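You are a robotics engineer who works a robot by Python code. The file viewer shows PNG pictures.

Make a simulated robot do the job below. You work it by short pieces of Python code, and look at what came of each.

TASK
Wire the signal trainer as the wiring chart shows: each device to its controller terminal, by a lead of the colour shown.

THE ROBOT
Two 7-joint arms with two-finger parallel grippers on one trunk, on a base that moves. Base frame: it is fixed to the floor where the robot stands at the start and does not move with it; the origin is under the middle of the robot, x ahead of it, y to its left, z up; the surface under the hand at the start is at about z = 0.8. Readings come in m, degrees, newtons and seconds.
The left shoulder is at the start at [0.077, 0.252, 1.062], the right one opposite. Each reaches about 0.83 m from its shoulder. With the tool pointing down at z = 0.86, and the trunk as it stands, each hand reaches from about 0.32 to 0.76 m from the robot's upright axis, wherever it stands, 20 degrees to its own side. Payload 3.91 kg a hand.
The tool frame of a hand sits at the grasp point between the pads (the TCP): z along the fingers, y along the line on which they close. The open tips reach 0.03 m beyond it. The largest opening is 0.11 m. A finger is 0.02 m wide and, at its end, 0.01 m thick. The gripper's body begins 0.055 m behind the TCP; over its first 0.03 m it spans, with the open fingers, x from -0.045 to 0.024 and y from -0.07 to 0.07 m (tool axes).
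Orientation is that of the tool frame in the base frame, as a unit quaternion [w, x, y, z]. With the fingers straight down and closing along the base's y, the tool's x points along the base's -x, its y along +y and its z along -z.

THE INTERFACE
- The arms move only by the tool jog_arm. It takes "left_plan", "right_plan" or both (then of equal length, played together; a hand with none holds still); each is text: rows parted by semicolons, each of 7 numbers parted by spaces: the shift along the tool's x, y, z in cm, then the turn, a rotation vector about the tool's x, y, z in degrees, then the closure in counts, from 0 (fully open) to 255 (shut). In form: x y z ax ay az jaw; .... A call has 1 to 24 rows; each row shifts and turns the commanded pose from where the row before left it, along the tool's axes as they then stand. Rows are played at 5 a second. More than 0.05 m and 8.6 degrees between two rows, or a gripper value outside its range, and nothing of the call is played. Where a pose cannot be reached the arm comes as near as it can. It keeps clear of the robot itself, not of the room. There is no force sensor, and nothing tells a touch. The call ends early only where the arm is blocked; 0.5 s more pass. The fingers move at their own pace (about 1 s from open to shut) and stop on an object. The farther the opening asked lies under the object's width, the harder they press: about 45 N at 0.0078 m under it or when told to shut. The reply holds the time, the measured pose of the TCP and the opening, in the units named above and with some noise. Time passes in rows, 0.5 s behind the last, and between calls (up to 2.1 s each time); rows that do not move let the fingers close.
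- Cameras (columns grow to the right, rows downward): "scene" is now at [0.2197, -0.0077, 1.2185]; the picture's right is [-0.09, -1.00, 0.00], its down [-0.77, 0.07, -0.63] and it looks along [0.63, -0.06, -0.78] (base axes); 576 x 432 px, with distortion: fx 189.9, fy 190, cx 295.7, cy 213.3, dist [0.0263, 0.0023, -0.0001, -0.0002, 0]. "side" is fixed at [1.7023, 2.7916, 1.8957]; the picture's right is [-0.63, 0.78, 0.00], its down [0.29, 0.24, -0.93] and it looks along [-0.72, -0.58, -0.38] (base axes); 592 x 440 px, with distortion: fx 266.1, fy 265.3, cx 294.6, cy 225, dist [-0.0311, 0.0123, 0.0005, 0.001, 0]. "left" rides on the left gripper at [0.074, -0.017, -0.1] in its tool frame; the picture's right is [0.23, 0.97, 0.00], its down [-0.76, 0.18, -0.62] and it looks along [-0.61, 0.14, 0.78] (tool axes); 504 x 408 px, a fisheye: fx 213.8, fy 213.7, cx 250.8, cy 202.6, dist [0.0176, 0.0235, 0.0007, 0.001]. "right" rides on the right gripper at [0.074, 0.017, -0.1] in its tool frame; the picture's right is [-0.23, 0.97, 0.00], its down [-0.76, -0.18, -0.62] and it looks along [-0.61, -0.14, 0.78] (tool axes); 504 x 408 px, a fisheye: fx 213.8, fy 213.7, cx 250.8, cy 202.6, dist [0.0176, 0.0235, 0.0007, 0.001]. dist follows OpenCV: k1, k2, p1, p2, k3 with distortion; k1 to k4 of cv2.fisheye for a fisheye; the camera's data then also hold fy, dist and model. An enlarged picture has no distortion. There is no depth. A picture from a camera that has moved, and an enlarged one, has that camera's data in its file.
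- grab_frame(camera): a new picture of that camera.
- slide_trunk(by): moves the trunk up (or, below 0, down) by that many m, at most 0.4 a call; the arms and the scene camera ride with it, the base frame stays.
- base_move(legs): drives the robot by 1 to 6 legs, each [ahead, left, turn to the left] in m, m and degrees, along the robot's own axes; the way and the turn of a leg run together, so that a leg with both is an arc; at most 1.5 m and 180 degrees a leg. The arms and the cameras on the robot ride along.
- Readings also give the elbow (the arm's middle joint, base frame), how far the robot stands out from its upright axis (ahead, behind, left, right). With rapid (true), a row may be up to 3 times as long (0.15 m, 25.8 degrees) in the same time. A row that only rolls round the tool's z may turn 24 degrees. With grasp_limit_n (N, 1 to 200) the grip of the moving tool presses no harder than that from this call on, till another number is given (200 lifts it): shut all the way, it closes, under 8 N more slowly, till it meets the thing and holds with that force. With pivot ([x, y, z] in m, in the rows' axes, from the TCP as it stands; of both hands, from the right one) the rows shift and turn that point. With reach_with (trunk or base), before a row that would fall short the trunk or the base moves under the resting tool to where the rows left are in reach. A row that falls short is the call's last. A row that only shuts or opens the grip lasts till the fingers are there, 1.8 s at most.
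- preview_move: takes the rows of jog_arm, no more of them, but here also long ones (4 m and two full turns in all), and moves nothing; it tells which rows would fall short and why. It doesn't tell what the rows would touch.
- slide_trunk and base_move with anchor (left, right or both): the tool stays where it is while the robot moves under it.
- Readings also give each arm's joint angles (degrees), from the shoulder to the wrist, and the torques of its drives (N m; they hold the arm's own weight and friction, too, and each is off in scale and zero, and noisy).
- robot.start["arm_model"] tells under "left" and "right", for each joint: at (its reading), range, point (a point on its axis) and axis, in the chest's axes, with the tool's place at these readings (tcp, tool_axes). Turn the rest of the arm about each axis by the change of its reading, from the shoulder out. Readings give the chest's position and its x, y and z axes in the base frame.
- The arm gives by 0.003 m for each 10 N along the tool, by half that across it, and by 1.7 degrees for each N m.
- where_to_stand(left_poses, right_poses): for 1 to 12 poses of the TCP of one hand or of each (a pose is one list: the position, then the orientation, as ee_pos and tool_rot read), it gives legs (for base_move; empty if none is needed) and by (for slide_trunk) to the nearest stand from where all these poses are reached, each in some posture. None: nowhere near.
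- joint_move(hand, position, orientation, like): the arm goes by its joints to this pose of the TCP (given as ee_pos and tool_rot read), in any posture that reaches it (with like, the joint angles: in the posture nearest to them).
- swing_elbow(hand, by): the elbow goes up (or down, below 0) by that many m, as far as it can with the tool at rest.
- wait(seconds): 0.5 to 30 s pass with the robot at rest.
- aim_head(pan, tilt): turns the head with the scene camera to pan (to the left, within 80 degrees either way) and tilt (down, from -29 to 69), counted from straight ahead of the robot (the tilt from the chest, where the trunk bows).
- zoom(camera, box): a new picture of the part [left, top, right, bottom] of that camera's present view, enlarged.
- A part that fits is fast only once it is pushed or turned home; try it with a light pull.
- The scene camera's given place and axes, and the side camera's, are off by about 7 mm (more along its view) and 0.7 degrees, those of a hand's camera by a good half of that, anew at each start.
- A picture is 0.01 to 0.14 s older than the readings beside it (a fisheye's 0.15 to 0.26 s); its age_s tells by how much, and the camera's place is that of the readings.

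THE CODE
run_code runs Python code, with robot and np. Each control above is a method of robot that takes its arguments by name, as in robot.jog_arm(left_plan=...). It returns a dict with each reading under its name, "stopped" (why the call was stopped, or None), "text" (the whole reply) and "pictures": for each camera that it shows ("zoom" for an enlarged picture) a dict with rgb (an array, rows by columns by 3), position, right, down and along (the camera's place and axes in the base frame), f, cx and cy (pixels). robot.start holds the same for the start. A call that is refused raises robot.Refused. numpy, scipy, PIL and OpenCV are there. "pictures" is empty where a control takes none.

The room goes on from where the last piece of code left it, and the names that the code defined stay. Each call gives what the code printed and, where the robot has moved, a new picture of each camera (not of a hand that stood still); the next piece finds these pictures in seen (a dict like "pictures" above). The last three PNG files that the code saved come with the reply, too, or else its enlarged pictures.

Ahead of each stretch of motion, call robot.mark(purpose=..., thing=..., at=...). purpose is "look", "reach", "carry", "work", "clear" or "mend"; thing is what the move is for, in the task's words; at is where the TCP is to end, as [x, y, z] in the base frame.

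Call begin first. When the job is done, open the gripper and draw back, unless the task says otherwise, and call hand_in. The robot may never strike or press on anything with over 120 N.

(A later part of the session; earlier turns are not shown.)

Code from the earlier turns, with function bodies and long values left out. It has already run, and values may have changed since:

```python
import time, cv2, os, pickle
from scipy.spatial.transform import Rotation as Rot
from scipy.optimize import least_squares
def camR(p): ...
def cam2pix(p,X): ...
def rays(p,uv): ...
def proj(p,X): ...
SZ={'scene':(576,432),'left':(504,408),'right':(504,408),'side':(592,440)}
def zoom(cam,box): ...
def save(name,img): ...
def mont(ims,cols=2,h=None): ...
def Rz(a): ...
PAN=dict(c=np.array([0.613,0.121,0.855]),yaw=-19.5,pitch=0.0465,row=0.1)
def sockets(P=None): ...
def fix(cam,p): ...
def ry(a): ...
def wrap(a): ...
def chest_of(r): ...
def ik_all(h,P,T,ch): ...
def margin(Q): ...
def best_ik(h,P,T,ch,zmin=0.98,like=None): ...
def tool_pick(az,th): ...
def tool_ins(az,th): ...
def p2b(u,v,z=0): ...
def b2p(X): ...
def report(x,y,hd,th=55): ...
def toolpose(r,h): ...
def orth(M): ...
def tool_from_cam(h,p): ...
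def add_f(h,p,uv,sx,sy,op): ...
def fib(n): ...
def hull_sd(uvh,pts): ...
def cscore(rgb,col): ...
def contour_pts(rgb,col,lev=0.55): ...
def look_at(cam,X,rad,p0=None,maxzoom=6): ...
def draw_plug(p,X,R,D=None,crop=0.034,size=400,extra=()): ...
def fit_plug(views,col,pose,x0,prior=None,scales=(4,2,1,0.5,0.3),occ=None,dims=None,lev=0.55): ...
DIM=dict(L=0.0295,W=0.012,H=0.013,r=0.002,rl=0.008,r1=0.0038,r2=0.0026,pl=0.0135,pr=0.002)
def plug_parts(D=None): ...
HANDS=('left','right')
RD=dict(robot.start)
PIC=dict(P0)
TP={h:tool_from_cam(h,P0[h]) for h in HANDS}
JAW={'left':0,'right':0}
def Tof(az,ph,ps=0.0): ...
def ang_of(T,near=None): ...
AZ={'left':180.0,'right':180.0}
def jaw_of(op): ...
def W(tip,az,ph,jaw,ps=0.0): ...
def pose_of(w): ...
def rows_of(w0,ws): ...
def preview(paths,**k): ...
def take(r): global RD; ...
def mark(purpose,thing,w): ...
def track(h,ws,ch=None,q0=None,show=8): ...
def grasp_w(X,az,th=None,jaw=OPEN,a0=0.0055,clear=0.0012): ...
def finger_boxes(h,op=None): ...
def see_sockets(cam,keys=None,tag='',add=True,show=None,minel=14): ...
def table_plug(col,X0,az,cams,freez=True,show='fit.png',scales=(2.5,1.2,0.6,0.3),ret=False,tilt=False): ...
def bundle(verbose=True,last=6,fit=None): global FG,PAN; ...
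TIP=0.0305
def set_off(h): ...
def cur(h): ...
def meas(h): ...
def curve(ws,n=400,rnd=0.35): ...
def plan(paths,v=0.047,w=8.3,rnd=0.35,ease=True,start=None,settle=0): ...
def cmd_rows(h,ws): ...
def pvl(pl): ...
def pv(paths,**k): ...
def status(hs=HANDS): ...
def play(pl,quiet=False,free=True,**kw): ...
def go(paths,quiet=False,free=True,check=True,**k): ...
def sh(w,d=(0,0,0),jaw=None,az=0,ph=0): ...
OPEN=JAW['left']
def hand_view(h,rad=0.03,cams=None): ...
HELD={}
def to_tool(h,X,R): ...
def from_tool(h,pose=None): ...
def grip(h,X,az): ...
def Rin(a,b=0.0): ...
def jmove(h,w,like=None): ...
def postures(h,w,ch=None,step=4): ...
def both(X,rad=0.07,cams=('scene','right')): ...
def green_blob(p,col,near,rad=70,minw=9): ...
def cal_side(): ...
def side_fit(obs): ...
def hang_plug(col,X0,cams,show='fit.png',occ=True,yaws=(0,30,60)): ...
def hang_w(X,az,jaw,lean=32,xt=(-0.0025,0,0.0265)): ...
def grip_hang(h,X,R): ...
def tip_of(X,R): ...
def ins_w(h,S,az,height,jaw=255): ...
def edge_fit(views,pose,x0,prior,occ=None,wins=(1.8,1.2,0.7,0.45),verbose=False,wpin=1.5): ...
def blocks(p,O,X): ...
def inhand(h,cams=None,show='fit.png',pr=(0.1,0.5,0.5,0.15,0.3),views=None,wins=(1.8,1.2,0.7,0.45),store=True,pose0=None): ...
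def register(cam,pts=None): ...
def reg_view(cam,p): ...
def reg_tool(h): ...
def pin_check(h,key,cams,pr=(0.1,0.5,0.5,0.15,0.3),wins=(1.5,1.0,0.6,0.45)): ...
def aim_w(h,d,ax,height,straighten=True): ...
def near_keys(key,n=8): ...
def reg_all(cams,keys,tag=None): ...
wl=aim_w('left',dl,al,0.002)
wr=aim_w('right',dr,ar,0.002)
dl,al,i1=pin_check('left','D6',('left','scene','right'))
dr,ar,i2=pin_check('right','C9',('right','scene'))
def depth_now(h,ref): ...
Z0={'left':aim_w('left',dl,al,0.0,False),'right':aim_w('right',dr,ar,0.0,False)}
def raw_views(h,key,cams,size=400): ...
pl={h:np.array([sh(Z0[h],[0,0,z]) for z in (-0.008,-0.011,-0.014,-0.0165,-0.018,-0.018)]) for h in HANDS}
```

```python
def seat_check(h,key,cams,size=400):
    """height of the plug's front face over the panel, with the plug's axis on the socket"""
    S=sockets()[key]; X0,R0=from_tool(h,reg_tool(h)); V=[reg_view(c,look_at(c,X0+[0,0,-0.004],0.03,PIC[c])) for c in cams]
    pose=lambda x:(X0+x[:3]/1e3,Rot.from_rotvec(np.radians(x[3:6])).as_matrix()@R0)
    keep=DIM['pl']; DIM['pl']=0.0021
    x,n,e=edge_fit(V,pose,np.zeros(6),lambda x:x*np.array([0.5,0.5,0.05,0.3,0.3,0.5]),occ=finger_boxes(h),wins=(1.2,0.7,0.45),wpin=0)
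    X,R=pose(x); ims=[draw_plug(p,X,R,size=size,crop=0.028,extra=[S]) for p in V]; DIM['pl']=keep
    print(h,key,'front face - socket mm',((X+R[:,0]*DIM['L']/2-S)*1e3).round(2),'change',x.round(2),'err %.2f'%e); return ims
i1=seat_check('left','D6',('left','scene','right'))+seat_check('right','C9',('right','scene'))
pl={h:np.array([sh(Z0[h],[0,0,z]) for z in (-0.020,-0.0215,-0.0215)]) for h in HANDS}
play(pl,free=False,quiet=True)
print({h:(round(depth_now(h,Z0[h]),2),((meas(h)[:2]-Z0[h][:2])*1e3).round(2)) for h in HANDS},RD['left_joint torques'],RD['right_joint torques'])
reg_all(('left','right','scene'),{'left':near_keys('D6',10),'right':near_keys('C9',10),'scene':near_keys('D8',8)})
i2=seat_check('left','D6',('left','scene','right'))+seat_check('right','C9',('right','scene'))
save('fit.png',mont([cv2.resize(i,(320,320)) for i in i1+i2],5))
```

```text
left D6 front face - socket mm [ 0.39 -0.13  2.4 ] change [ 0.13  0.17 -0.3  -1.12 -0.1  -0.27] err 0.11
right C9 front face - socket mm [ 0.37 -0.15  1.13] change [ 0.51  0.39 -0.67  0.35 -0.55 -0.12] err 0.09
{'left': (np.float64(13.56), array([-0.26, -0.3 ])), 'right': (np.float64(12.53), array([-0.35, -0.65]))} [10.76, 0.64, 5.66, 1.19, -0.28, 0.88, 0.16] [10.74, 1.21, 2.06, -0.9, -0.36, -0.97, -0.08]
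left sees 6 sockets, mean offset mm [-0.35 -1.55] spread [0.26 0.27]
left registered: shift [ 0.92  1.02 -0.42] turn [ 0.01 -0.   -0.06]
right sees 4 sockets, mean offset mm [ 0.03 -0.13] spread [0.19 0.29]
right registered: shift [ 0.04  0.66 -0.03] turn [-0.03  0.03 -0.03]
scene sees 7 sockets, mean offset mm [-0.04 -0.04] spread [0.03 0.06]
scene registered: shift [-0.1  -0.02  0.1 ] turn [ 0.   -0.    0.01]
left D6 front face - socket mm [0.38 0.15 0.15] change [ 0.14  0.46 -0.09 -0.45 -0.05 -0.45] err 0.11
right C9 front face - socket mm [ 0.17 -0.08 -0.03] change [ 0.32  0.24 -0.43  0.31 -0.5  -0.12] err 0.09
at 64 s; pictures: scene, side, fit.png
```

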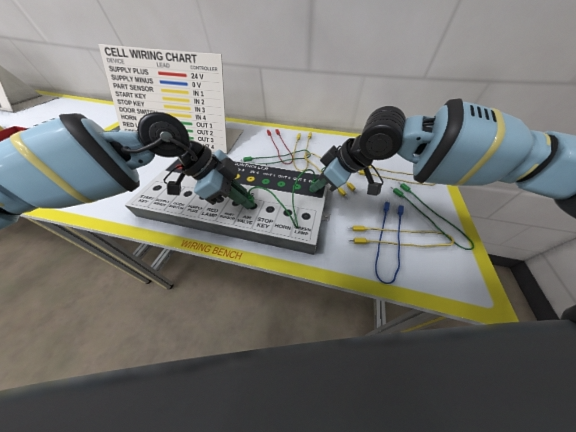

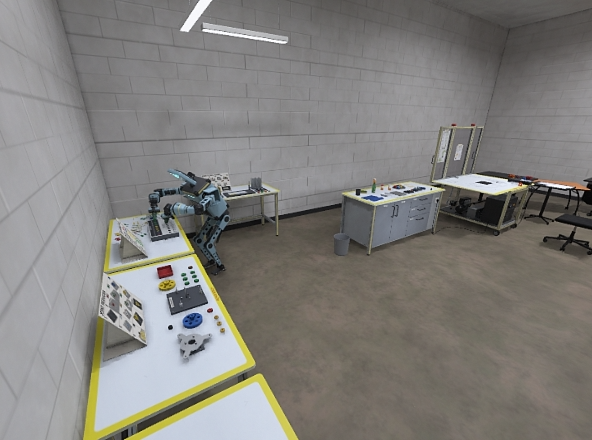

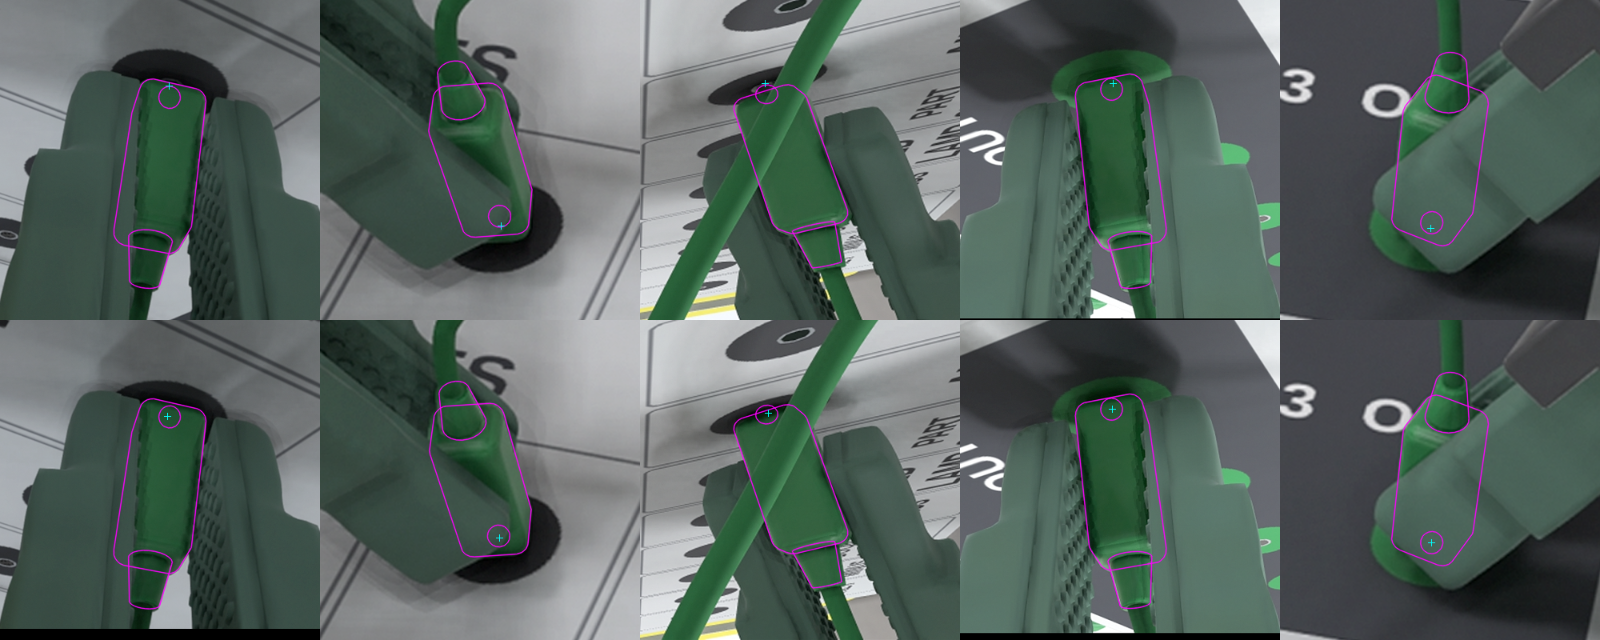

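```python
DONE={'D6':'g','C9':'g'}
ZP=0.8075
X,az=table_plug('g',(0.5998,-0.3587,ZP),25,('scene',),freez=False)
g=grasp_w(X,az+360,jaw=OPEN); postures('right',g,step=4)
def release_rows(h,back=0.055,up=0.02,op=0.026):
    """take the pressure off, open, and draw back along the fingers"""
    m=meas(h); w=cur(h); w[2]=m[2]; j=jaw_of(op); T=pose_of(w)[1]
    return [w.copy(),sh(w,jaw=j),sh(w,jaw=j)],sh(w,-T[:,2]*back+[0,0,up],j)
relR,outR=release_rows('right'); relL,outL=release_rows('left')
for a in (az+360,az):
    g=grasp_w(X,a,jaw=OPEN); d=Rz(a)@np.array([1,0,0.]); pre=sh(g,-0.035*d+[0,0,0.035])
    m1=W([0.56,-0.27,1.0],(235+a)/2,10,OPEN)
    pl=plan({'right':[outR,m1,pre,g]}); print(a,len(pl['right']),pvl(pl)); track('right',pl['right'],show=5)
```

```text
plug g [ 0.5989 -0.3598  0.8075] az 24.7 tilt [0.1 0. ] [378] err 0.10
   [139, 72, -136, 108, -2, -9, -87] [ 0.2  -0.56  1.08] 11
   [93, 77, -82, 108, 50, -15, -149] [ 0.17 -0.57  1.02] 22
   [41, 46, -2, 108, 60, -50, 168] [ 0.14 -0.49  0.84] 3
   [41, 34, 7, 108, 56, -61, 160] [ 0.15 -0.44  0.8 ] 12
   [44, 22, 16, 108, 51, -72, 151] [ 0.17 -0.38  0.77] 20
   [49, 10, 25, 108, 44, -82, 142] [ 0.19 -0.32  0.76] 30
   [55, -1, 35, 108, 36, -91, 132] [ 0.23 -0.27  0.77] 22
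   [63, -10, 45, 108, 26, -98, 120] [ 0.26 -0.21  0.79] 12
   [73, -18, 58, 108, 15, -103, 108] [ 0.3  -0.17  0.83] 4
   [130, -16, 125, 108, -36, -91, 49] [ 0.4  -0.18  1.09] 6
   [140, -8, 137, 108, -44, -83, 39] [ 0.4  -0.23  1.14] 9
   [107, 77, -98, 108, -137, 13, 40] [ 0.17 -0.57  1.03] 26
   [62, 72, -44, 108, -120, 23, 13] [ 0.15 -0.56  0.97] 36
   [45, 62, -19, 108, -117, 35, 0] [ 0.14 -0.54  0.91] 36
   [41, 49, -5, 108, -119, 47, -10] [ 0.14 -0.5   0.85] 36
   [41, 37, 5, 108, -122, 59, -18] [ 0.14 -0.45  0.81] 36
   [43, 25, 14, 108, -128, 70, -27] [ 0.16 -0.4   0.78] 36
   [48, 13, 23, 108, -134, 80, -36] [ 0.19 -0.34  0.76] 30
   [53, 2, 32, 108, -142, 89, -46] [ 0.22 -0.28  0.76] 22
   [61, -8, 43, 108, -151, 96, -57] [ 0.25 -0.23  0.78] 13
   [125, -20, 119, 108, 149, 95, -125] [ 0.4  -0.17  1.06] 3
   [135, -12, 132, 108, 140, 87, -136] [ 0.4  -0.2   1.12] 10
   [144, -3, 143, 108, 133, 78, -146] [ 0.39 -0.25  1.16] 4
   [-20, 134, 2, 108, -62, -30, -5] [ 0.27 -0.49  1.18] 13
   [-23, 121, 15, 108, -56, -18, -22] [ 0.24 -0.53  1.14] 25
   [-35, 110, 36, 108, -21, -9, -67] [ 0.2  -0.56  1.09] 30
   [-21, 127, 8, 108, 120, 24, 168] [ 0.26 -0.51  1.16] 3
   [-27, 115, 23, 108, 135, 13, 142] [ 0.22 -0.55  1.12] 28
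384.65542538138516 25 every row is in reach
    ([118, 41, -85, 103, 83, -60, 7], [0.34, -0.45, 1.05], 41, 4)
    ([127, 40, -80, 89, 102, -90, -34], [0.35, -0.44, 1.09], 24, 10)
    ([141, 40, -94, 89, 100, -99, -71], [0.33, -0.44, 1.15], 15, 9)
    ([143, 53, -101, 111, 78, -88, -96], [0.29, -0.5, 1.14], 26, 10)
    ([118, 77, -92, 124, 49, -53, -125], [0.18, -0.57, 1.06], 19, 18)
    ([107, 77, -98, 108, 43, -13, -140], [0.17, -0.57, 1.03], 32, 12)
24.655425381385164 31 right hand would fall short: row 23 (row 23: joint 7 at its end (1 is at the shoulder); short by 0.021 m and 7.0 degrees; another posture of the arm reaches the last pose; with reach_with the robot looks for a place from which the rows are in reach)
    ([118, 41, -85, 103, 83, -60, 7], [0.34, -0.45, 1.05], 41, 4)
    ([130, 40, -83, 102, 86, -90, 47], [0.35, -0.44, 1.1], 24, 7)
    ([139, 39, -91, 84, 104, -101, 77], [0.34, -0.44, 1.14], 13, 7)
    ([134, 51, -91, 78, 117, -94, 106], [0.3, -0.49, 1.11], 21, 7)
    ([130, 73, -100, 97, 122, -54, 133], [0.2, -0.56, 1.07], 39, 11)
    ([43, 28, 12, 108, 54, -67, 155], [0.16, -0.41, 0.78], 16, 5)
    ([43, 28, 12, 108, 54, -67, 155], [0.16, -0.41, 0.78], 16, 5)
at 64 s; pictures: scene, side, fit.png
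```

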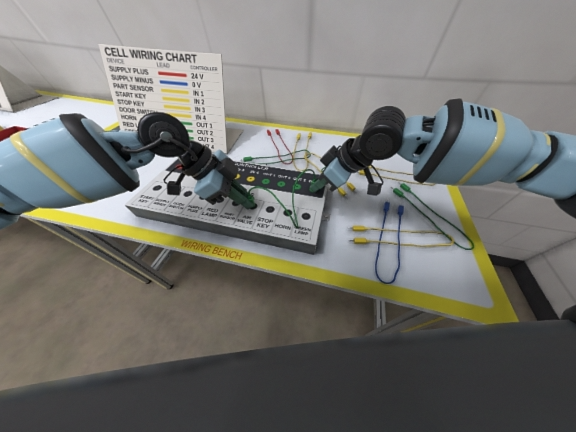

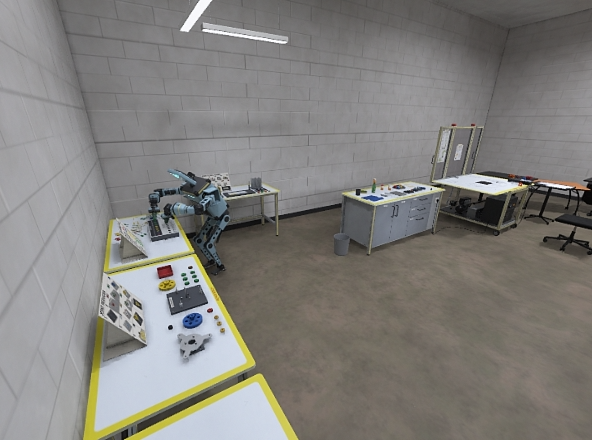

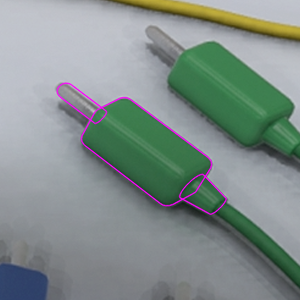

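```python
def cat(*pls):
    return {h:np.vstack([p[h] for p in pls]) for h in pls[0]}
g=grasp_w(X,az+360,jaw=OPEN); d=Rz(az)@np.array([1,0,0.]); pre=sh(g,-0.035*d+[0,0,0.035])
m1=W([0.56,-0.27,1.0],(235+az+360)/2,10,OPEN)
A={'left':np.array(relL),'right':np.array(relR)}
B=plan({'left':[outL],'right':[outR]},v=0.03,start={'left':relL[-1],'right':relR[-1]},ease=False)
mark('clear','green lead',outR)
play(cat(A,B),quiet=True)
lw=sh(cur('left'),[-0.02,0.02,0.05],jaw_of(0.05))
mark('reach','plug of a green lead',g)
go({'right':[m1,pre],'left':[lw]},settle=2)
X,az,ims=table_plug('g',X,az,('scene','right'),ret=True)
z=zoom('scene',[215,140,345,238]); save('fit.png',mont(ims,2)); save('panel.png',z['rgb'])
```

```text
right tip [ 0.5713 -0.3722  0.8445] ang [384.38  59.91  -0.57] open 0.0266 q [115, 85, -102, 116, 52, -15, -149] elbow z 1.0511
left tip [0.5267 0.1261 0.9783] ang [ 87.94 -31.58   0.21] open 0.0496 q [124, 44, -76, 98, -67, 80, 143] elbow z 1.0818
t 71.8 chest [0.0605, -0.0003, 1.075] base [0.0008, 0.0006, 0.1]
right miss mm [-0.9 -0.1 -1.4] deg [-0.28 -0.09 -0.57] off [-0.  -0.1 -0.4]
left miss mm [-1.1  1.8  2.9] deg [ 0.03 -0.16  0.01] off [-1.1  2.3 -1.3]
plug g [ 0.5983 -0.3593  0.8081] az 24.7 tilt [0.1 0. ] [392, 327] err 0.14
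at 72 s; pictures: scene, right, left, side, fit.png, panel.png
```

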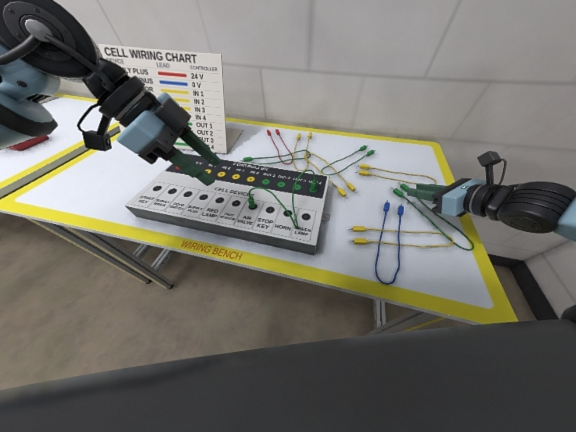

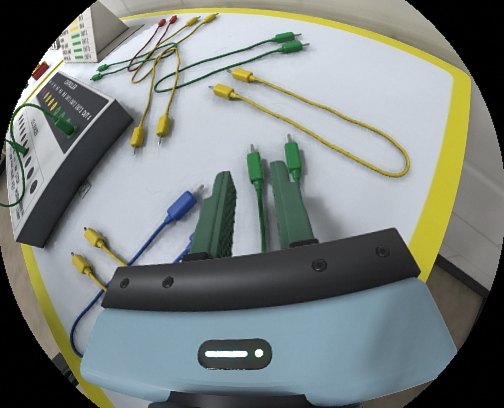

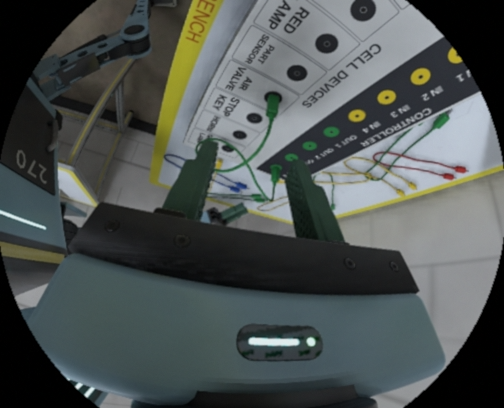

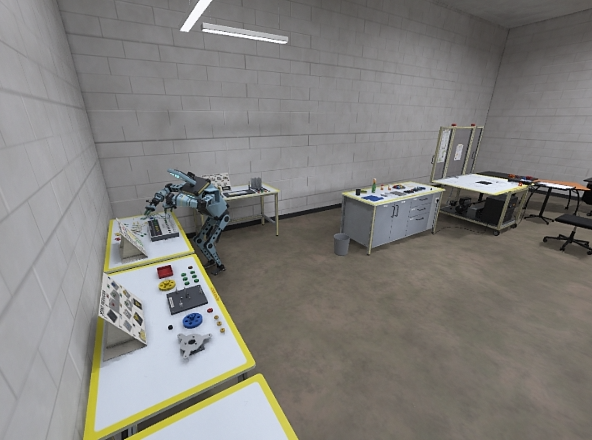

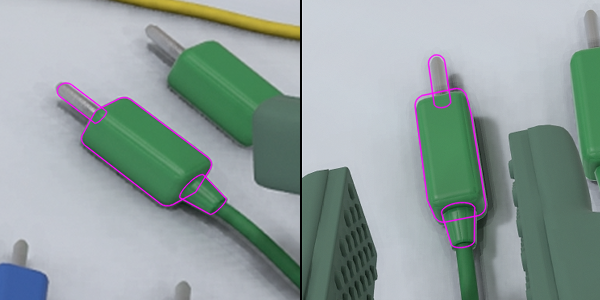

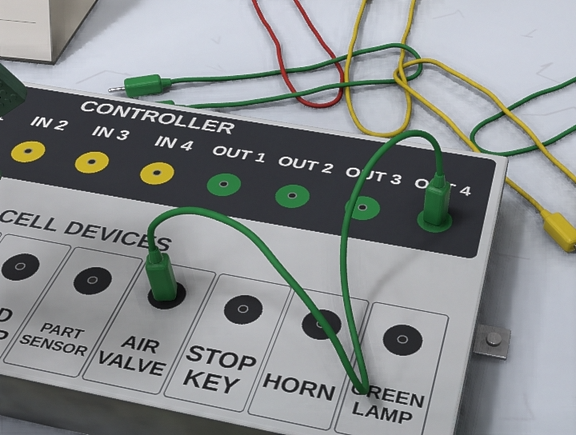

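```python
def fresh():
    for c in('scene','left','right'): PIC[c]=robot.grab_frame(camera=c)['pictures'][c]
def cover(cam,ur,vr,zr,tw):
    p0=PIC[cam]; q=fix(cam,p0); G=np.array([p2b(u,v,z) for u in np.linspace(*ur,9) for v in np.linspace(*vr,13) for z in zr])
    d=(G-q['position']); d/=np.linalg.norm(d,axis=1)[:,None]; ok=d@q['along']>0.35
    if cam in HANDS: dt=d@TP[cam][1]; ok&=dt[:,0]/np.maximum(dt[:,2],1e-3)>-1.15
    if ok.sum()<3: return []
    uv=proj(q,G[ok]); Wd,Hd=SZ[cam]; box=[max(0,uv[:,0].min()-3),max(0,uv[:,1].min()-3),min(Wd,uv[:,0].max()+3),min(Hd,uv[:,1].max()+3)]
    if box[2]-box[0]<12 or box[3]-box[1]<12: return []
    th=tw*Hd/Wd; out=[]
    nx=max(1,int(np.ceil((box[2]-box[0])/tw))); ny=max(1,int(np.ceil((box[3]-box[1])/th))); xs=np.linspace(box[0],box[2],nx+1); ys=np.linspace(box[1],box[3],ny+1)
    for i in range(nx):
        for j in range(ny):
            if ((uv[:,0]>xs[i]-8)&(uv[:,0]<xs[i+1]+8)&(uv[:,1]>ys[j]-8)&(uv[:,1]<ys[j+1]+8)).any():
                try: out.append(fix(cam,zoom(cam,[xs[i]-3,ys[j]-3,xs[i+1]+3,ys[j+1]+3])))
                except robot.Refused as e: pass
    return out
COLS={'g':(0,170,60),'y':(230,190,0),'r':(220,30,30),'b':(40,70,230)}
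def cable_map(ur=(-0.16,0.16),vr=(-0.34,0.1),cams=('scene','side','left','right'),cols='g',need=3,res=0.002,show='map.png',zmax=0.10,k=2.4):
    from scipy.ndimage import distance_transform_edt
    z0=PAN['c'][2]; VW={c:cover(c,ur,vr,(z0,z0+0.08),{'scene':110,'side':75}.get(c,150)) for c in cams}
    U,V,Zz=np.meshgrid(np.arange(*ur,res),np.arange(*vr,res),np.arange(0.002,zmax,res),indexing='ij'); L=np.c_[U.ravel(),V.ravel(),Zz.ravel()]
    Pw=PAN['c']+L@Rz(PAN['yaw']).T; out={}
    for col in cols:
        idx=np.arange(len(L)); hit=np.zeros(len(L),np.int8); tot=np.zeros(len(L))
        for n,c in enumerate(cams):
            best=np.full(len(idx),9.0)
            for p in VW[c]:
                m=cscore(p['rgb'],col)>(0.42 if c=='side' else 0.72)
                if not m.any(): continue
                dt=distance_transform_edt(~m); dc=(Pw[idx]-p['position'])@camR(p); uv=np.round(cam2pix(p,dc)).astype(int); hh,ww=m.shape
                ins=(dc[:,2]>0.02)&(uv[:,0]>=0)&(uv[:,0]<ww)&(uv[:,1]>=0)&(uv[:,1]<hh)
                dd=np.full(len(idx),9.0); dd[ins]=dt[uv[ins,1],uv[ins,0]]*dc[ins,2]/p['f']*1e3; best=np.minimum(best,dd)
            hit[idx]+=best<(1.6 if c=='side' else 0.9); idx=idx[hit[idx]+(len(cams)-1-n)>=need]
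        out[col]=L[idx]
    Hh=int((ur[1]-ur[0])*1e3*k); Ww=int((vr[1]-vr[0])*1e3*k); im=np.full((Hh,Ww,3),245,np.uint8); px=lambda u,v:(int((vr[1]-v)*1e3*k),int((ur[1]-u)*1e3*k))
    cv2.rectangle(im,px(0.125,0.255),px(-0.118,-0.255),(150,150,150),1)
    for key,X in sockets().items():
        u,v=b2p(X); cv2.circle(im,px(u,v),int(11*k),(0,0,0) if key not in DONE else (170,170,170),1); cv2.putText(im,key,(px(u,v)[0]-10,px(u,v)[1]+int(17*k)),0,0.45,(0,0,0),1)
    for col,Lc in out.items():
        for u,v,z in Lc[np.argsort(Lc[:,2])]:
            if z<0.005 and min(np.hypot(*(b2p(X)-[u,v])) for X in sockets().values())<0.015 and False: continue
            cc=cv2.applyColorMap(np.uint8([[min(255,z/0.08*255)]]),cv2.COLORMAP_JET)[0,0][::-1]; cv2.circle(im,px(u,v),2,tuple(int(a) for a in cc),-1)
    for i in range(9): cc=cv2.applyColorMap(np.uint8([[i/8*255]]),cv2.COLORMAP_JET)[0,0][::-1]; cv2.putText(im,str(i*10),(5+i*28,14),0,0.45,tuple(int(a) for a in cc),2)
    if show: save(show,im)
    return out,VW
t0=time.time(); CM,VW=cable_map(); print(time.time()-t0,{c:len(v) for c,v in VW.items()},len(CM['g']))
```

```text
189.54658555984497 {'scene': 6, 'side': 1, 'left': 6, 'right': 4} 8684
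at 72 s; pictures: map.png
```

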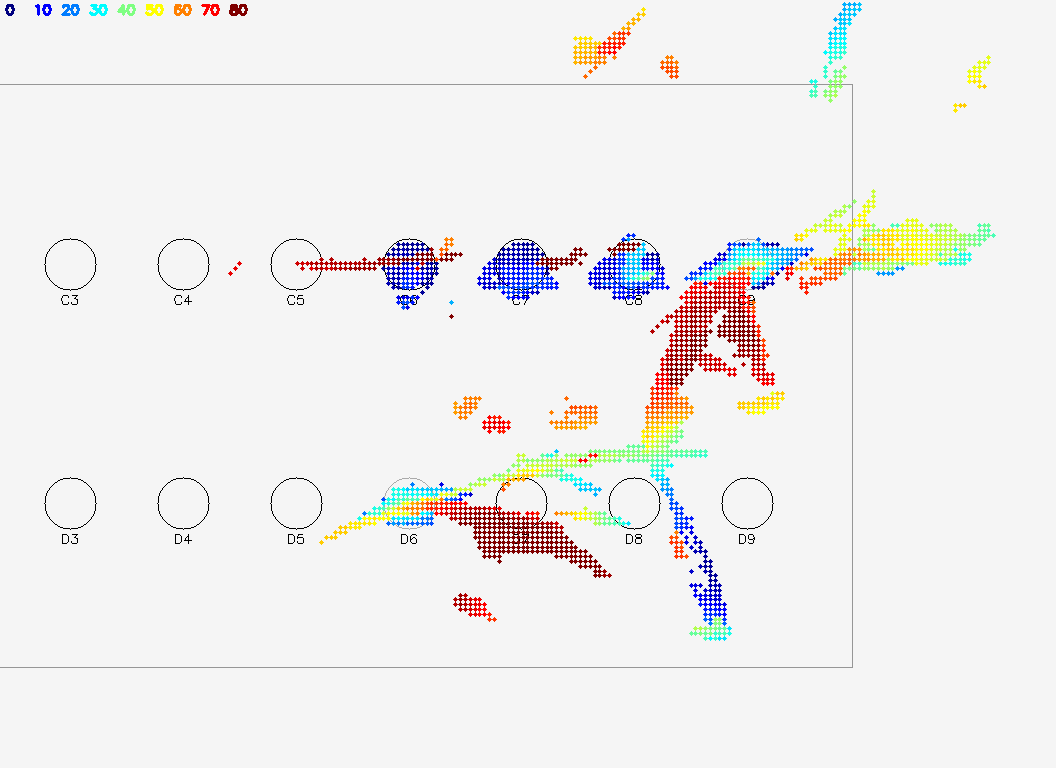

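```python
def descend_grip(h,X,az,col,clear=0.001,th=None):
    a=AZ[h]+wrap(az-AZ[h]); g=grasp_w(X,a,th=th,jaw=JAW[h],clear=clear); d=Rz(a)@np.array([1,0,0.])
    mark('reach','plug of a %s lead'%NAME[col],g)
    go({h:[sh(g,-0.007*d+[0,0,0.013]),g]},v=0.016,settle=1,check=True)
    e=meas(h)[:3]-g[:3]
    if abs(e[2])>0.0016 or np.linalg.norm(e)>0.003: print('off by',e*1e3,'- not closing'); return False
    grip(h,X,a); return True
NAME={'g':'green','y':'yellow','r':'red','b':'blue'}
if descend_grip('right',X,az,'g'):
    g=cur('right')
    for top in (W([0.53,-0.385,1.33],395,68,255),):
        RP=[sh(g,[-0.01,-0.005,0.07]),W([0.555,-0.375,1.05],388,62,255),top]
        pl=plan({'right':RP},v=0.04); print(len(pl['right']),pvl(pl)); track('right',pl['right'],show=5)
    inhand('right')
```

```text
right tip [ 0.604  -0.3559  0.8099] ang [384.79  60.27  -0.11] open 0.0266 q [107, 77, -98, 108, 41, -12, -138] elbow z 1.0361
t 73.3 chest [0.0606, -0.0003, 1.075] base [0.0008, 0.0006, 0.1]
right miss mm [ 0.8  1.1 -1.4] deg [ 0.09  0.27 -0.11] off [-0.7 -1.2  1.1]
grip right 0.0117 plug in tool [-4.9  0.  25.6] angle 29.7
15 right hand would fall short: row 6, 7, 8, 10, 12, 13, 14 (row 6: joint 1, 7 at its end (1 is at the shoulder); short by 0.037 m and 1.0 degrees; another posture of the arm reaches the last pose; with reach_with the robot looks for a place from which the rows are in reach)
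    ([112, 78, -101, 110, 45, -13, -141], [0.17, -0.57, 1.04], 30, 8)
    ([90, 86, -59, 117, 78, -29, -169], [0.13, -0.58, 1.05], 2, 26)
    ([65, 86, -14, 117, 94, -45, -178], [0.12, -0.58, 1.06], -5, 8)
    ([91, 75, -16, 109, 97, -69, -179], [0.17, -0.57, 1.04], -6, 14)
    ([119, 63, -23, 94, 95, -87, -180], [0.24, -0.54, 1.08], -7, 12)
    ([40, 133, 9, 84, -6, 51, -42], [0.08, -0.49, 1.3], 13, 6)
in hand right [-4.6   0.24 26.01] angle 30.9 change [ 0.5   0.1   0.24  1.17 -0.27] [[69, 11, 38]] err 0.11
at 74 s; pictures: scene, right, side, fit.png
```

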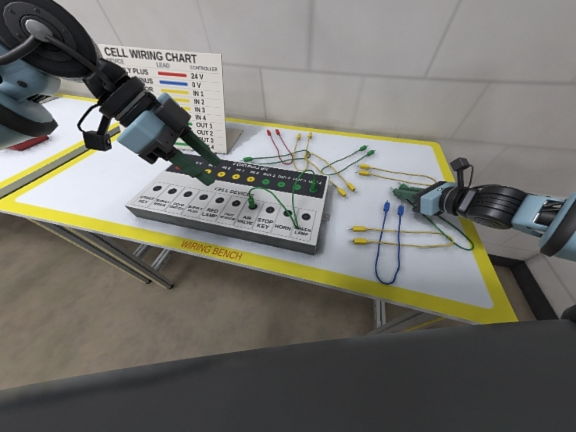

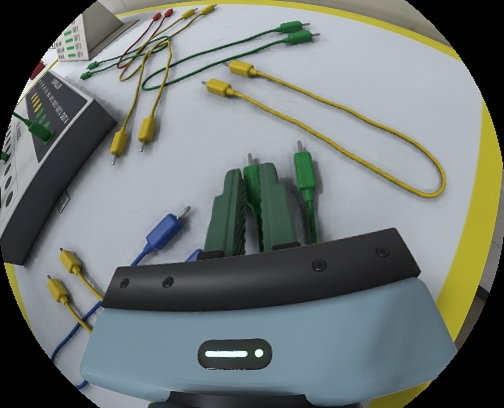

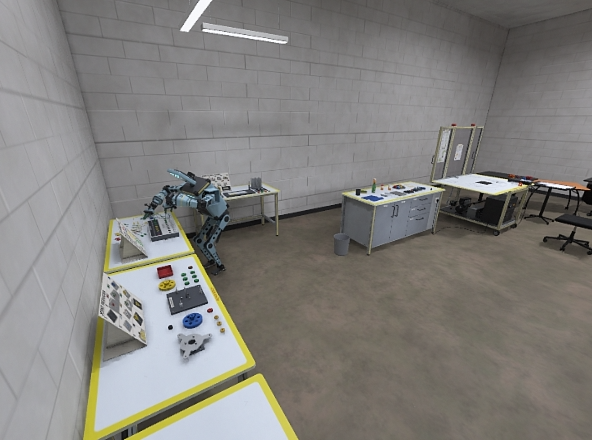

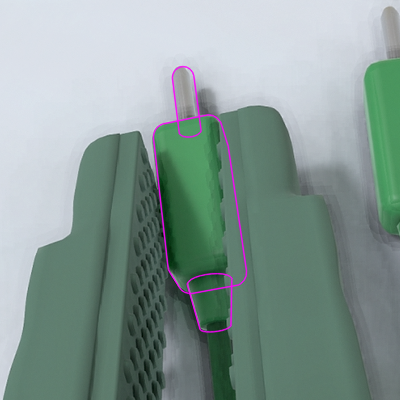

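```python
def hang_off(az,ph):
    """where a lead of the green one's length hangs from the tip: sideways offset, and extra height gained"""
    back=np.interp(ph,[-35,0,30,70],[0.045,0.052,0.058,0.059]); gain=np.interp(ph,[-35,0,30,70],[0.085,0.06,0.03,0.0])
    return -back*(Rz(az)@np.array([1,0,0.]))+[0,0,gain]
def top_w(X,drop,az,ph): return W(np.array(X)-hang_off(az,ph)+[0,0,drop],az,ph,255)
ch=chest_of(RD)
for X2 in ([0.46,-0.39,0.90],[0.54,-0.23,0.86]):
    print(X2,'az',list(range(180,451,30)))
    for ph in (80,60,40,10,-15,-32,-45):
        row=[]
        for a in range(180,451,30):
            Q,E=ik_all('right',*pose_of(top_w(X2,0.42,a,ph)),ch)
            ok=(Q[:,1]<100)&(E[:,2]>1.0) if len(Q) else []
            f=lambda s:int(margin(Q[ok&s]).max()) if len(Q) and (ok&s).any() else -99
            row.append('%3d/%3d'%((f(Q[:,5]<0),f(Q[:,5]>0)) if len(Q) else (-99,-99)))
        print('%4d'%ph,'  '.join(row))
```

```text
[0.46, -0.39, 0.9] az [180, 210, 240, 270, 300, 330, 360, 390, 420, 450]
  80 -25/-25    0/  1   13/ 13    0/ 16    7/ 15   11/ 11   28/ 28    2/ 39   20/ 40   15/ 21
  60 -43/-43  -10/-10    6/  6    0/  9    7/  9    5/  5   15/ 15    0/ 23   13/ 20    6/  6
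  40 -32/-32  -11/-11    3/  3    4/  4    4/  4    2/  2    4/  4   -2/  8    6/  6   -2/ -2
  10  -7/ -7   -4/ -4   -1/ -1    0/  0   -1/  1    0/  0    0/  0   -3/ -3   -5/ -5   -8/ -8
 -15  -2/ -2   -2/ -2   -5/ -5   -7/ -7  -10/-10  -99/-99  -99/-99   -6/ -6   -1/ -1   -6/ -6
 -32  -1/ -1    1/ -1    0/  0   -7/ -7  -99/-99  -99/-99  -99/-99  -17/-17   -3/ -3   -5/ -5
 -45   5/  5   11/  1    7/  7   -4/ -4  -99/-99  -99/-99  -99/-99  -99/-99   -4/ -4   -3/ -3
[0.54, -0.23, 0.86] az [180, 210, 240, 270, 300, 330, 360, 390, 420, 450]
  80 -99/-99  -99/-99   -4/ -4    3/  3    4/  7    8/  8   29/ 29   26/ 33   16/ 48   27/ 38
  60 -99/-99  -99/-99   -9/ -9   -3/ -3    0/  0    6/  6   20/ 20   16/ 30    9/ 33   23/ 24
  40 -99/-99  -99/-99   -8/ -8   -5/ -5   -2/ -2    4/  4   12/ 12    9/ 18    8/ 19   12/ 12
  10  -6/ -6   -5/ -5   -2/ -2   -1/ -1    0/  0    1/  1    4/  4    0/  4    4/  4    2/  2
 -15   3/  3    5/  5    5/  5    3/  3   -1/ -1  -99/-99  -99/-99  -99/-99   -6/ -6   -2/ -2
 -32   8/  8   14/ 14   15/  9    9/  9  -13/-13  -99/-99  -99/-99  -99/-99  -99/-99   -3/ -3
 -45  14/ 14   24/ 19   26/ 11   14/ 14  -99/-99  -99/-99  -99/-99  -99/-99  -99/-99   -4/ -4
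at 74 s; pictures: none, as the robot has not moved
```

```python
g=cur('right'); found=None
for a1,p1,a2,p2 in ((365,68,358,80),(355,65,352,78),(350,70,360,82),(345,65,345,80),(375,80,365,85)):
    top=top_w([0.465,-0.405,0.90],0.42,a2,p2)
    RP=[sh(g,[-0.008,-0.004,0.06]),W([0.565,-0.385,1.05],a1,p1,255),top]
    nxt=top_w([0.54,-0.23,0.90],0.42,a2+5,p2)
    t=pv({'right':RP+[nxt]},v=0.04); print(a1,p1,a2,p2,t[:130])
    if 'every row' in t and found is None: found=RP
if found:
    mark('carry','green lead',found[-1])
    go({'right':found},v=0.036)
    a=zoom('side',[125,150,205,245]); b=zoom('scene',[335,140,495,290]); save('side.png',mont([a['rgb'],b['rgb']]))
```

```text
365 68 358 80 every row is in reach
355 65 352 78 every row is in reach
350 70 360 82 every row is in reach
345 65 345 80 every row is in reach
375 80 365 85 every row is in reach
right tip [ 0.5238 -0.4081  1.3207] ang [357.82  79.58   0.24] open 0.0117 q [148, 74, -60, 114, 67, -77, -140] elbow z 1.1328
t 77.5 chest [0.0587, -0.0005, 1.0787] base [0.0008, 0.0006, 0.1]
right miss mm [-0.2 -1.   0.7] deg [-0.18 -0.42  0.24] off [-0.6 -0.2  0.1]
at 79 s; pictures: scene, right, side, side.png
```

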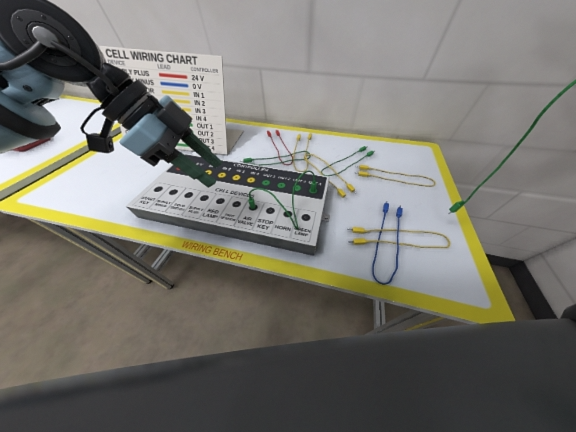

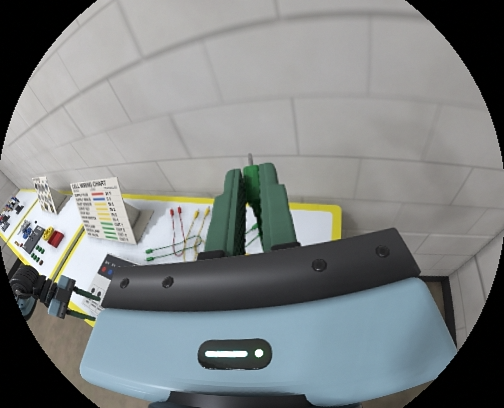

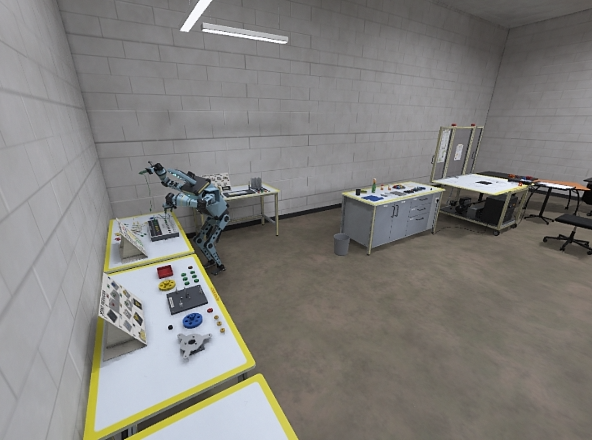

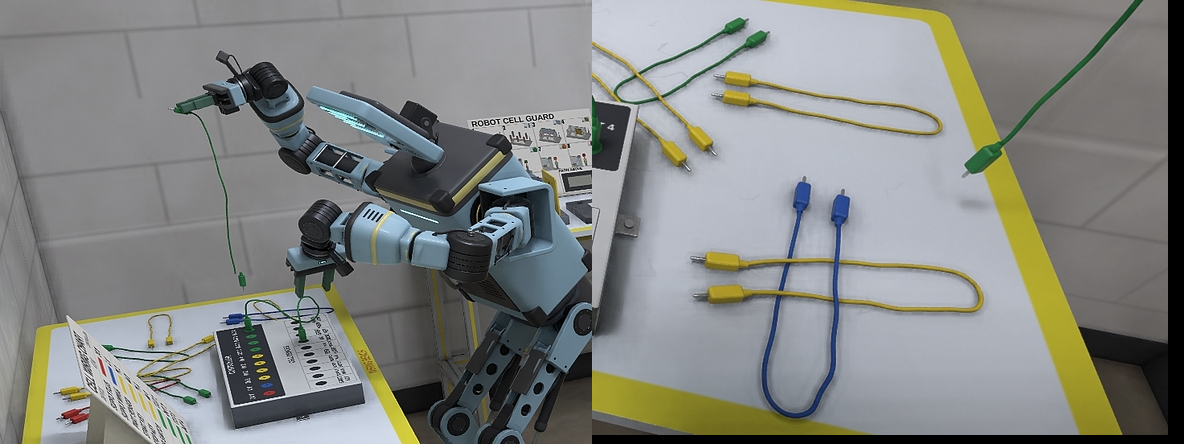

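```python
def swing_probe(h,col,drop,n=3,cams=('scene','side'),rad=0.09):
    m=meas(h); X0=m[:3]+hang_off(m[3],m[4])-[0,0,drop]; obs={c:[] for c in cams}; ims=[]
    for i in range(n):
        for c in cams:
            p=look_at(c,X0,rad,PIC[c]); k=1e3*np.linalg.norm(X0-p['position'])/p['f']
            cb=green_blob(p,col,proj(p,X0)[0],rad=90/k,minw=max(5,int(8.5/k)))
            im=p['rgb'].copy()
            if cb is not None: obs[c].append((p,cb)); cv2.circle(im,(int(cb[0]),int(cb[1])),14,(255,0,255),2)
            ims.append(cv2.resize(im,(288,216)))
    save('sw.png',mont(ims,len(cams)*min(n,3)))
    al=[o for c in cams for o in obs[c]]
    f=least_squares(lambda X:np.r_[np.concatenate([np.cross(X-p['position'],rays(p,c)[0]) for p,c in al]),(X-X0)*[1,1,0.01]],X0,x_scale=1e-3)
    print('hangs at',f.x,'expected',X0,'drop %.3f'%(drop+X0[2]-f.x[2]),'scatter mm',np.round([1e3*np.linalg.norm(np.cross(f.x-p['position'],rays(p,c)[0])) for p,c in al],1))
    return f.x
Xh=swing_probe('right','g',0.42)
```

```text
hangs at [ 0.4704 -0.405   0.8795] expected [ 0.4648 -0.4059  0.9007] drop 0.441 scatter mm [27.2 38.9 24.8  3.6  9.7  3.7]
at 84 s; pictures: sw.png
```

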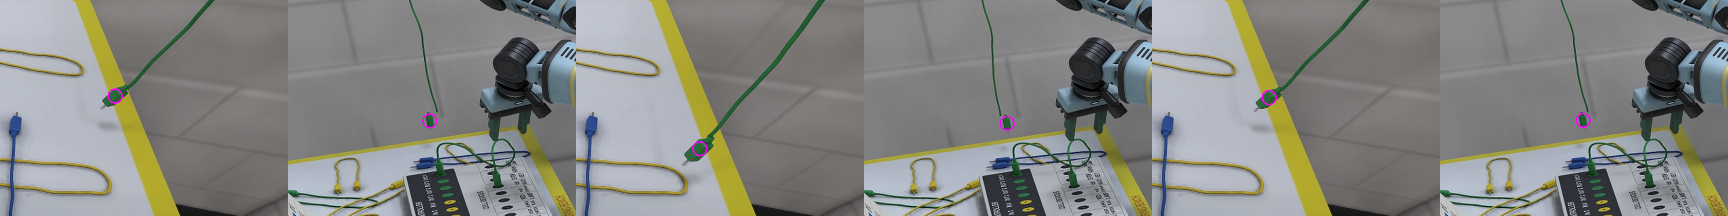

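```python
DROP=0.442; ZT=0.802
def tri_prof(n):
    t=np.arange(1,n+1)/n; return np.where(t<0.5,2*t*t,1-2*(1-t)**2)
def still_rows(w0,S,zsurf,az,ph,zend,n=12):
    """carry the hanging lead over S without swinging it, brush the surface, ease up till the plug's middle is at zend"""
    wt=top_w([S[0],S[1],zsurf+0.028],DROP,az,ph); a=sh(wt,[0,0,0.018])
    rows=[w0+(a-w0)*s for s in tri_prof(n)] if n else []
    up=zend-zsurf-0.028; zs=[0.005,-0.005,-0.013,-0.013,-0.013,-0.009,-0.005,-0.002,0.001,0.004,0.010]
    m=max(1,int(np.ceil((up-0.010)/0.022))); zs+=list(0.010+(up-0.010)*(np.arange(1,m+1)/m))
    return np.array(rows+[sh(wt,[0,0,z]) for z in zs])
def stretch(h,path,N,jaw=None,hold=0,**k):
    """a hand's path laid over N rows"""
    C=curve([cur(h)]+list(path),**k); R=Rot.from_euler('ZXY',np.c_[C[:,3],C[:,5],-C[:,4]],degrees=True)
    cost=np.maximum(np.linalg.norm(np.diff(C[:,:3],axis=0),axis=1)/0.047,np.degrees((R[:-1].inv()*R[1:]).magnitude())/8.3); S=np.r_[0,np.cumsum(cost+1e-9)]
    n=N-hold; t=np.arange(1,n+1)/n; s=t-0.35*np.sin(2*np.pi*t)/(2*np.pi) if S[-1]*1.35<n else t
    assert S[-1]<=n+1e-6,('too few rows',S[-1],n)
    u=np.round(np.interp(s*S[-1],S,np.arange(len(S)))).astype(int); A=C[u]; A[-1]=path[-1]
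    return np.vstack([A]+[A[-1:]]*hold)
S=np.array([0.545,-0.225])
Rr=still_rows(cur('right'),S,ZT,363,78,0.905,n=10)
lw=W([0.545,-0.155,0.925],90,-32,jaw_of(0.05))
Lr=stretch('left',[W([0.54,-0.08,0.99],90,-32,lw[6]),lw],len(Rr),hold=4)
pl={'left':Lr,'right':Rr}; t=pvl(pl); print(len(Rr),t)
if 'every row' in t:
    mark('carry','green lead',Rr[-1]); play(pl)
    Xh,Rh,yh=hang_plug('g',[S[0],S[1],0.905],('left','scene'))
```

```text
24 every row is in reach
left tip [ 0.5452 -0.1544  0.9249] ang [ 89.7  -31.8    0.04] open 0.0496 q [124, 3, -83, 72, -79, 68, 158] elbow z 1.075
right tip [ 0.6039 -0.2215  1.3468] ang [363.44  78.21  -0.21] open 0.0117 q [152, 43, -66, 101, 56, -82, -129] elbow z 1.1963
t 92.1 chest [0.0612, -0.0009, 1.0715] base [0.0008, 0.0006, 0.1]
left miss mm [ 0.2  0.6 -0.1] deg [-0.3   0.2   0.04] off [-1.3  1.8 -1.2]
right miss mm [-0.   0.4 -0.2] deg [ 0.44  0.21 -0.21] off [-0.5 -0.4  0.5]
hanging [ 0.5474 -0.2233  0.9003] yaw 6 tilt [ 1.1 -2. ] axis [ 0.035  0.019 -0.999] [464, 387] err 0.19
at 93 s; pictures: scene, right, left, side, fit.png
```

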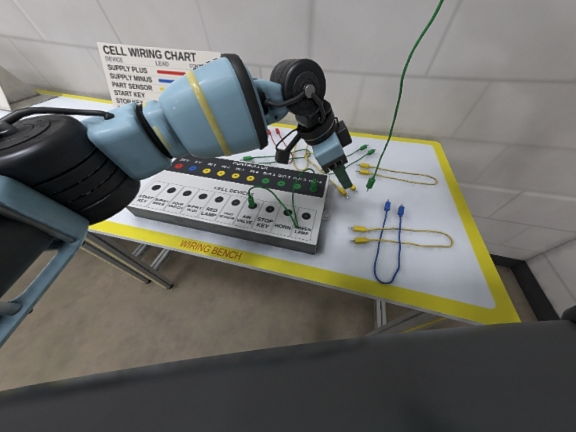

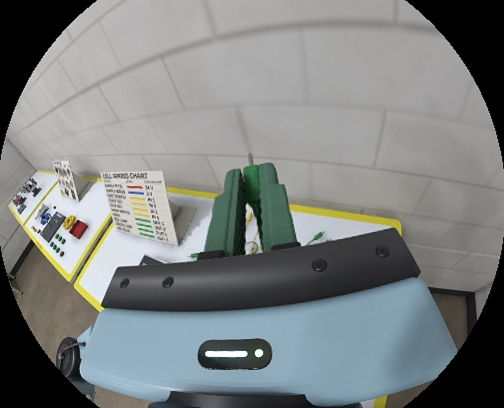

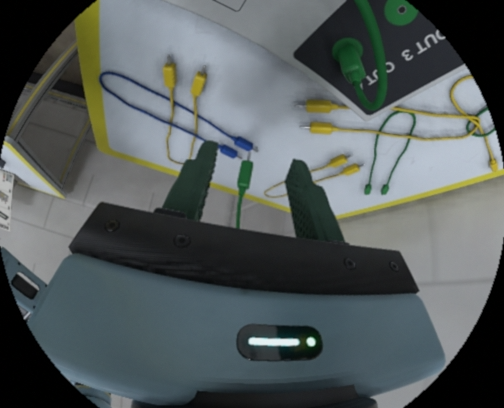

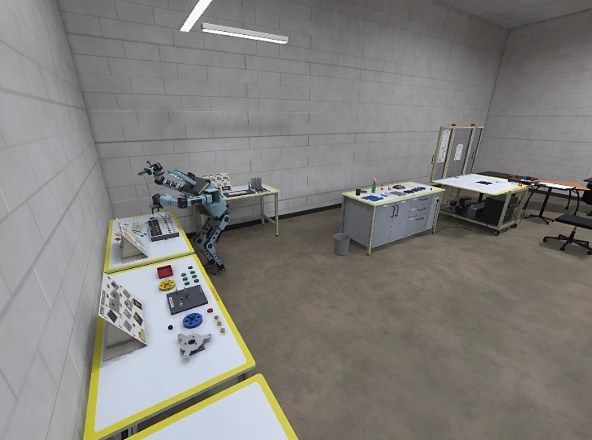

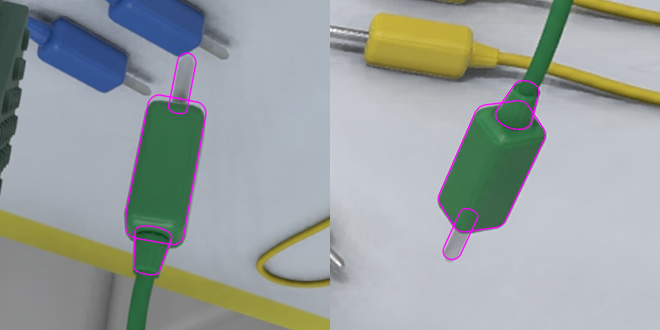

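```python
def hang_refine(X,R,cams,show='fit.png'):
    V=[look_at(c,X,0.04 if c!='side' else 0.07,PIC[c]) for c in cams]; O=[o for o in finger_boxes('left')+finger_boxes('right') if np.linalg.norm(o.mean(0)-X)<0.15]
    pose=lambda x:(X+x[:3]/1e3,Rot.from_rotvec(np.radians(x[3:6])).as_matrix()@R)
    x,n,e=edge_fit(V,pose,np.zeros(6),lambda x:x*np.array([0.05,0.05,0.05,0.05,0.05,0.02]),occ=O,wins=(2.5,1.5,1.0,0.6))
    X,R=pose(x); yaw=np.degrees(np.arctan2(R[1,1],R[0,1]))%90; print('refined',X,'yaw %.0f'%yaw,'axis',R[:,0].round(3),'change',x.round(1),'err %.2f'%e)
    ims=[draw_plug(p,X,R,size=300) for p in V]
    if show: save(show,mont(ims,len(ims)))
    return X,R,yaw,ims
def take_hanging(h,X,R,az,col):
    gw=hang_w(X,az,jaw_of(0.034)); d=Rz(az)@np.array([1,0,0.])
    mark('reach','hanging plug of the %s lead'%NAME[col],gw)
    go({h:[sh(gw,d*0.025),gw]},v=0.022,settle=1)
    grip_hang(h,X,R)
Xh,Rh,yh,ims=hang_refine(Xh,Rh,('left','scene'))
take_hanging('left',Xh,Rh,90,'g')
i2=inhand('left',cams=('left','scene'),pr=(0.1,0.2,0.5,0.05,0.3),show=None)[0]
save('fit.png',mont(ims+i2,4))
```

```text
refined [ 0.5473 -0.2234  0.8999] yaw 8 axis [ 0.033  0.022 -0.999] change [-0.1 -0.1 -0.3  0.1  0.1  1.9] err 0.15
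left tip [ 0.5455 -0.2232  0.8952] ang [ 90.21 -32.2   -0.21] open 0.0341 q [122, -10, -84, 58, -81, 65, 155] elbow z 1.0564
t 94.7 chest [0.0613, -0.0009, 1.0715] base [0.0008, 0.0006, 0.1]
left miss mm [-1.8  0.2 -0. ] deg [ 0.21 -0.2  -0.21] off [ 0.6  1.5 -1.2]
grip left 0.0118 plug in tool [-2.7  0.  26.6] angle 33.5
in hand left [-3.27 -0.99 25.14] angle 34.2 change [-1.55  0.38 -0.99  0.7   0.07] [[67, 11, 36], [11, 6, 6]] err 0.15
at 95 s; pictures: scene, left, side, fit.png
```

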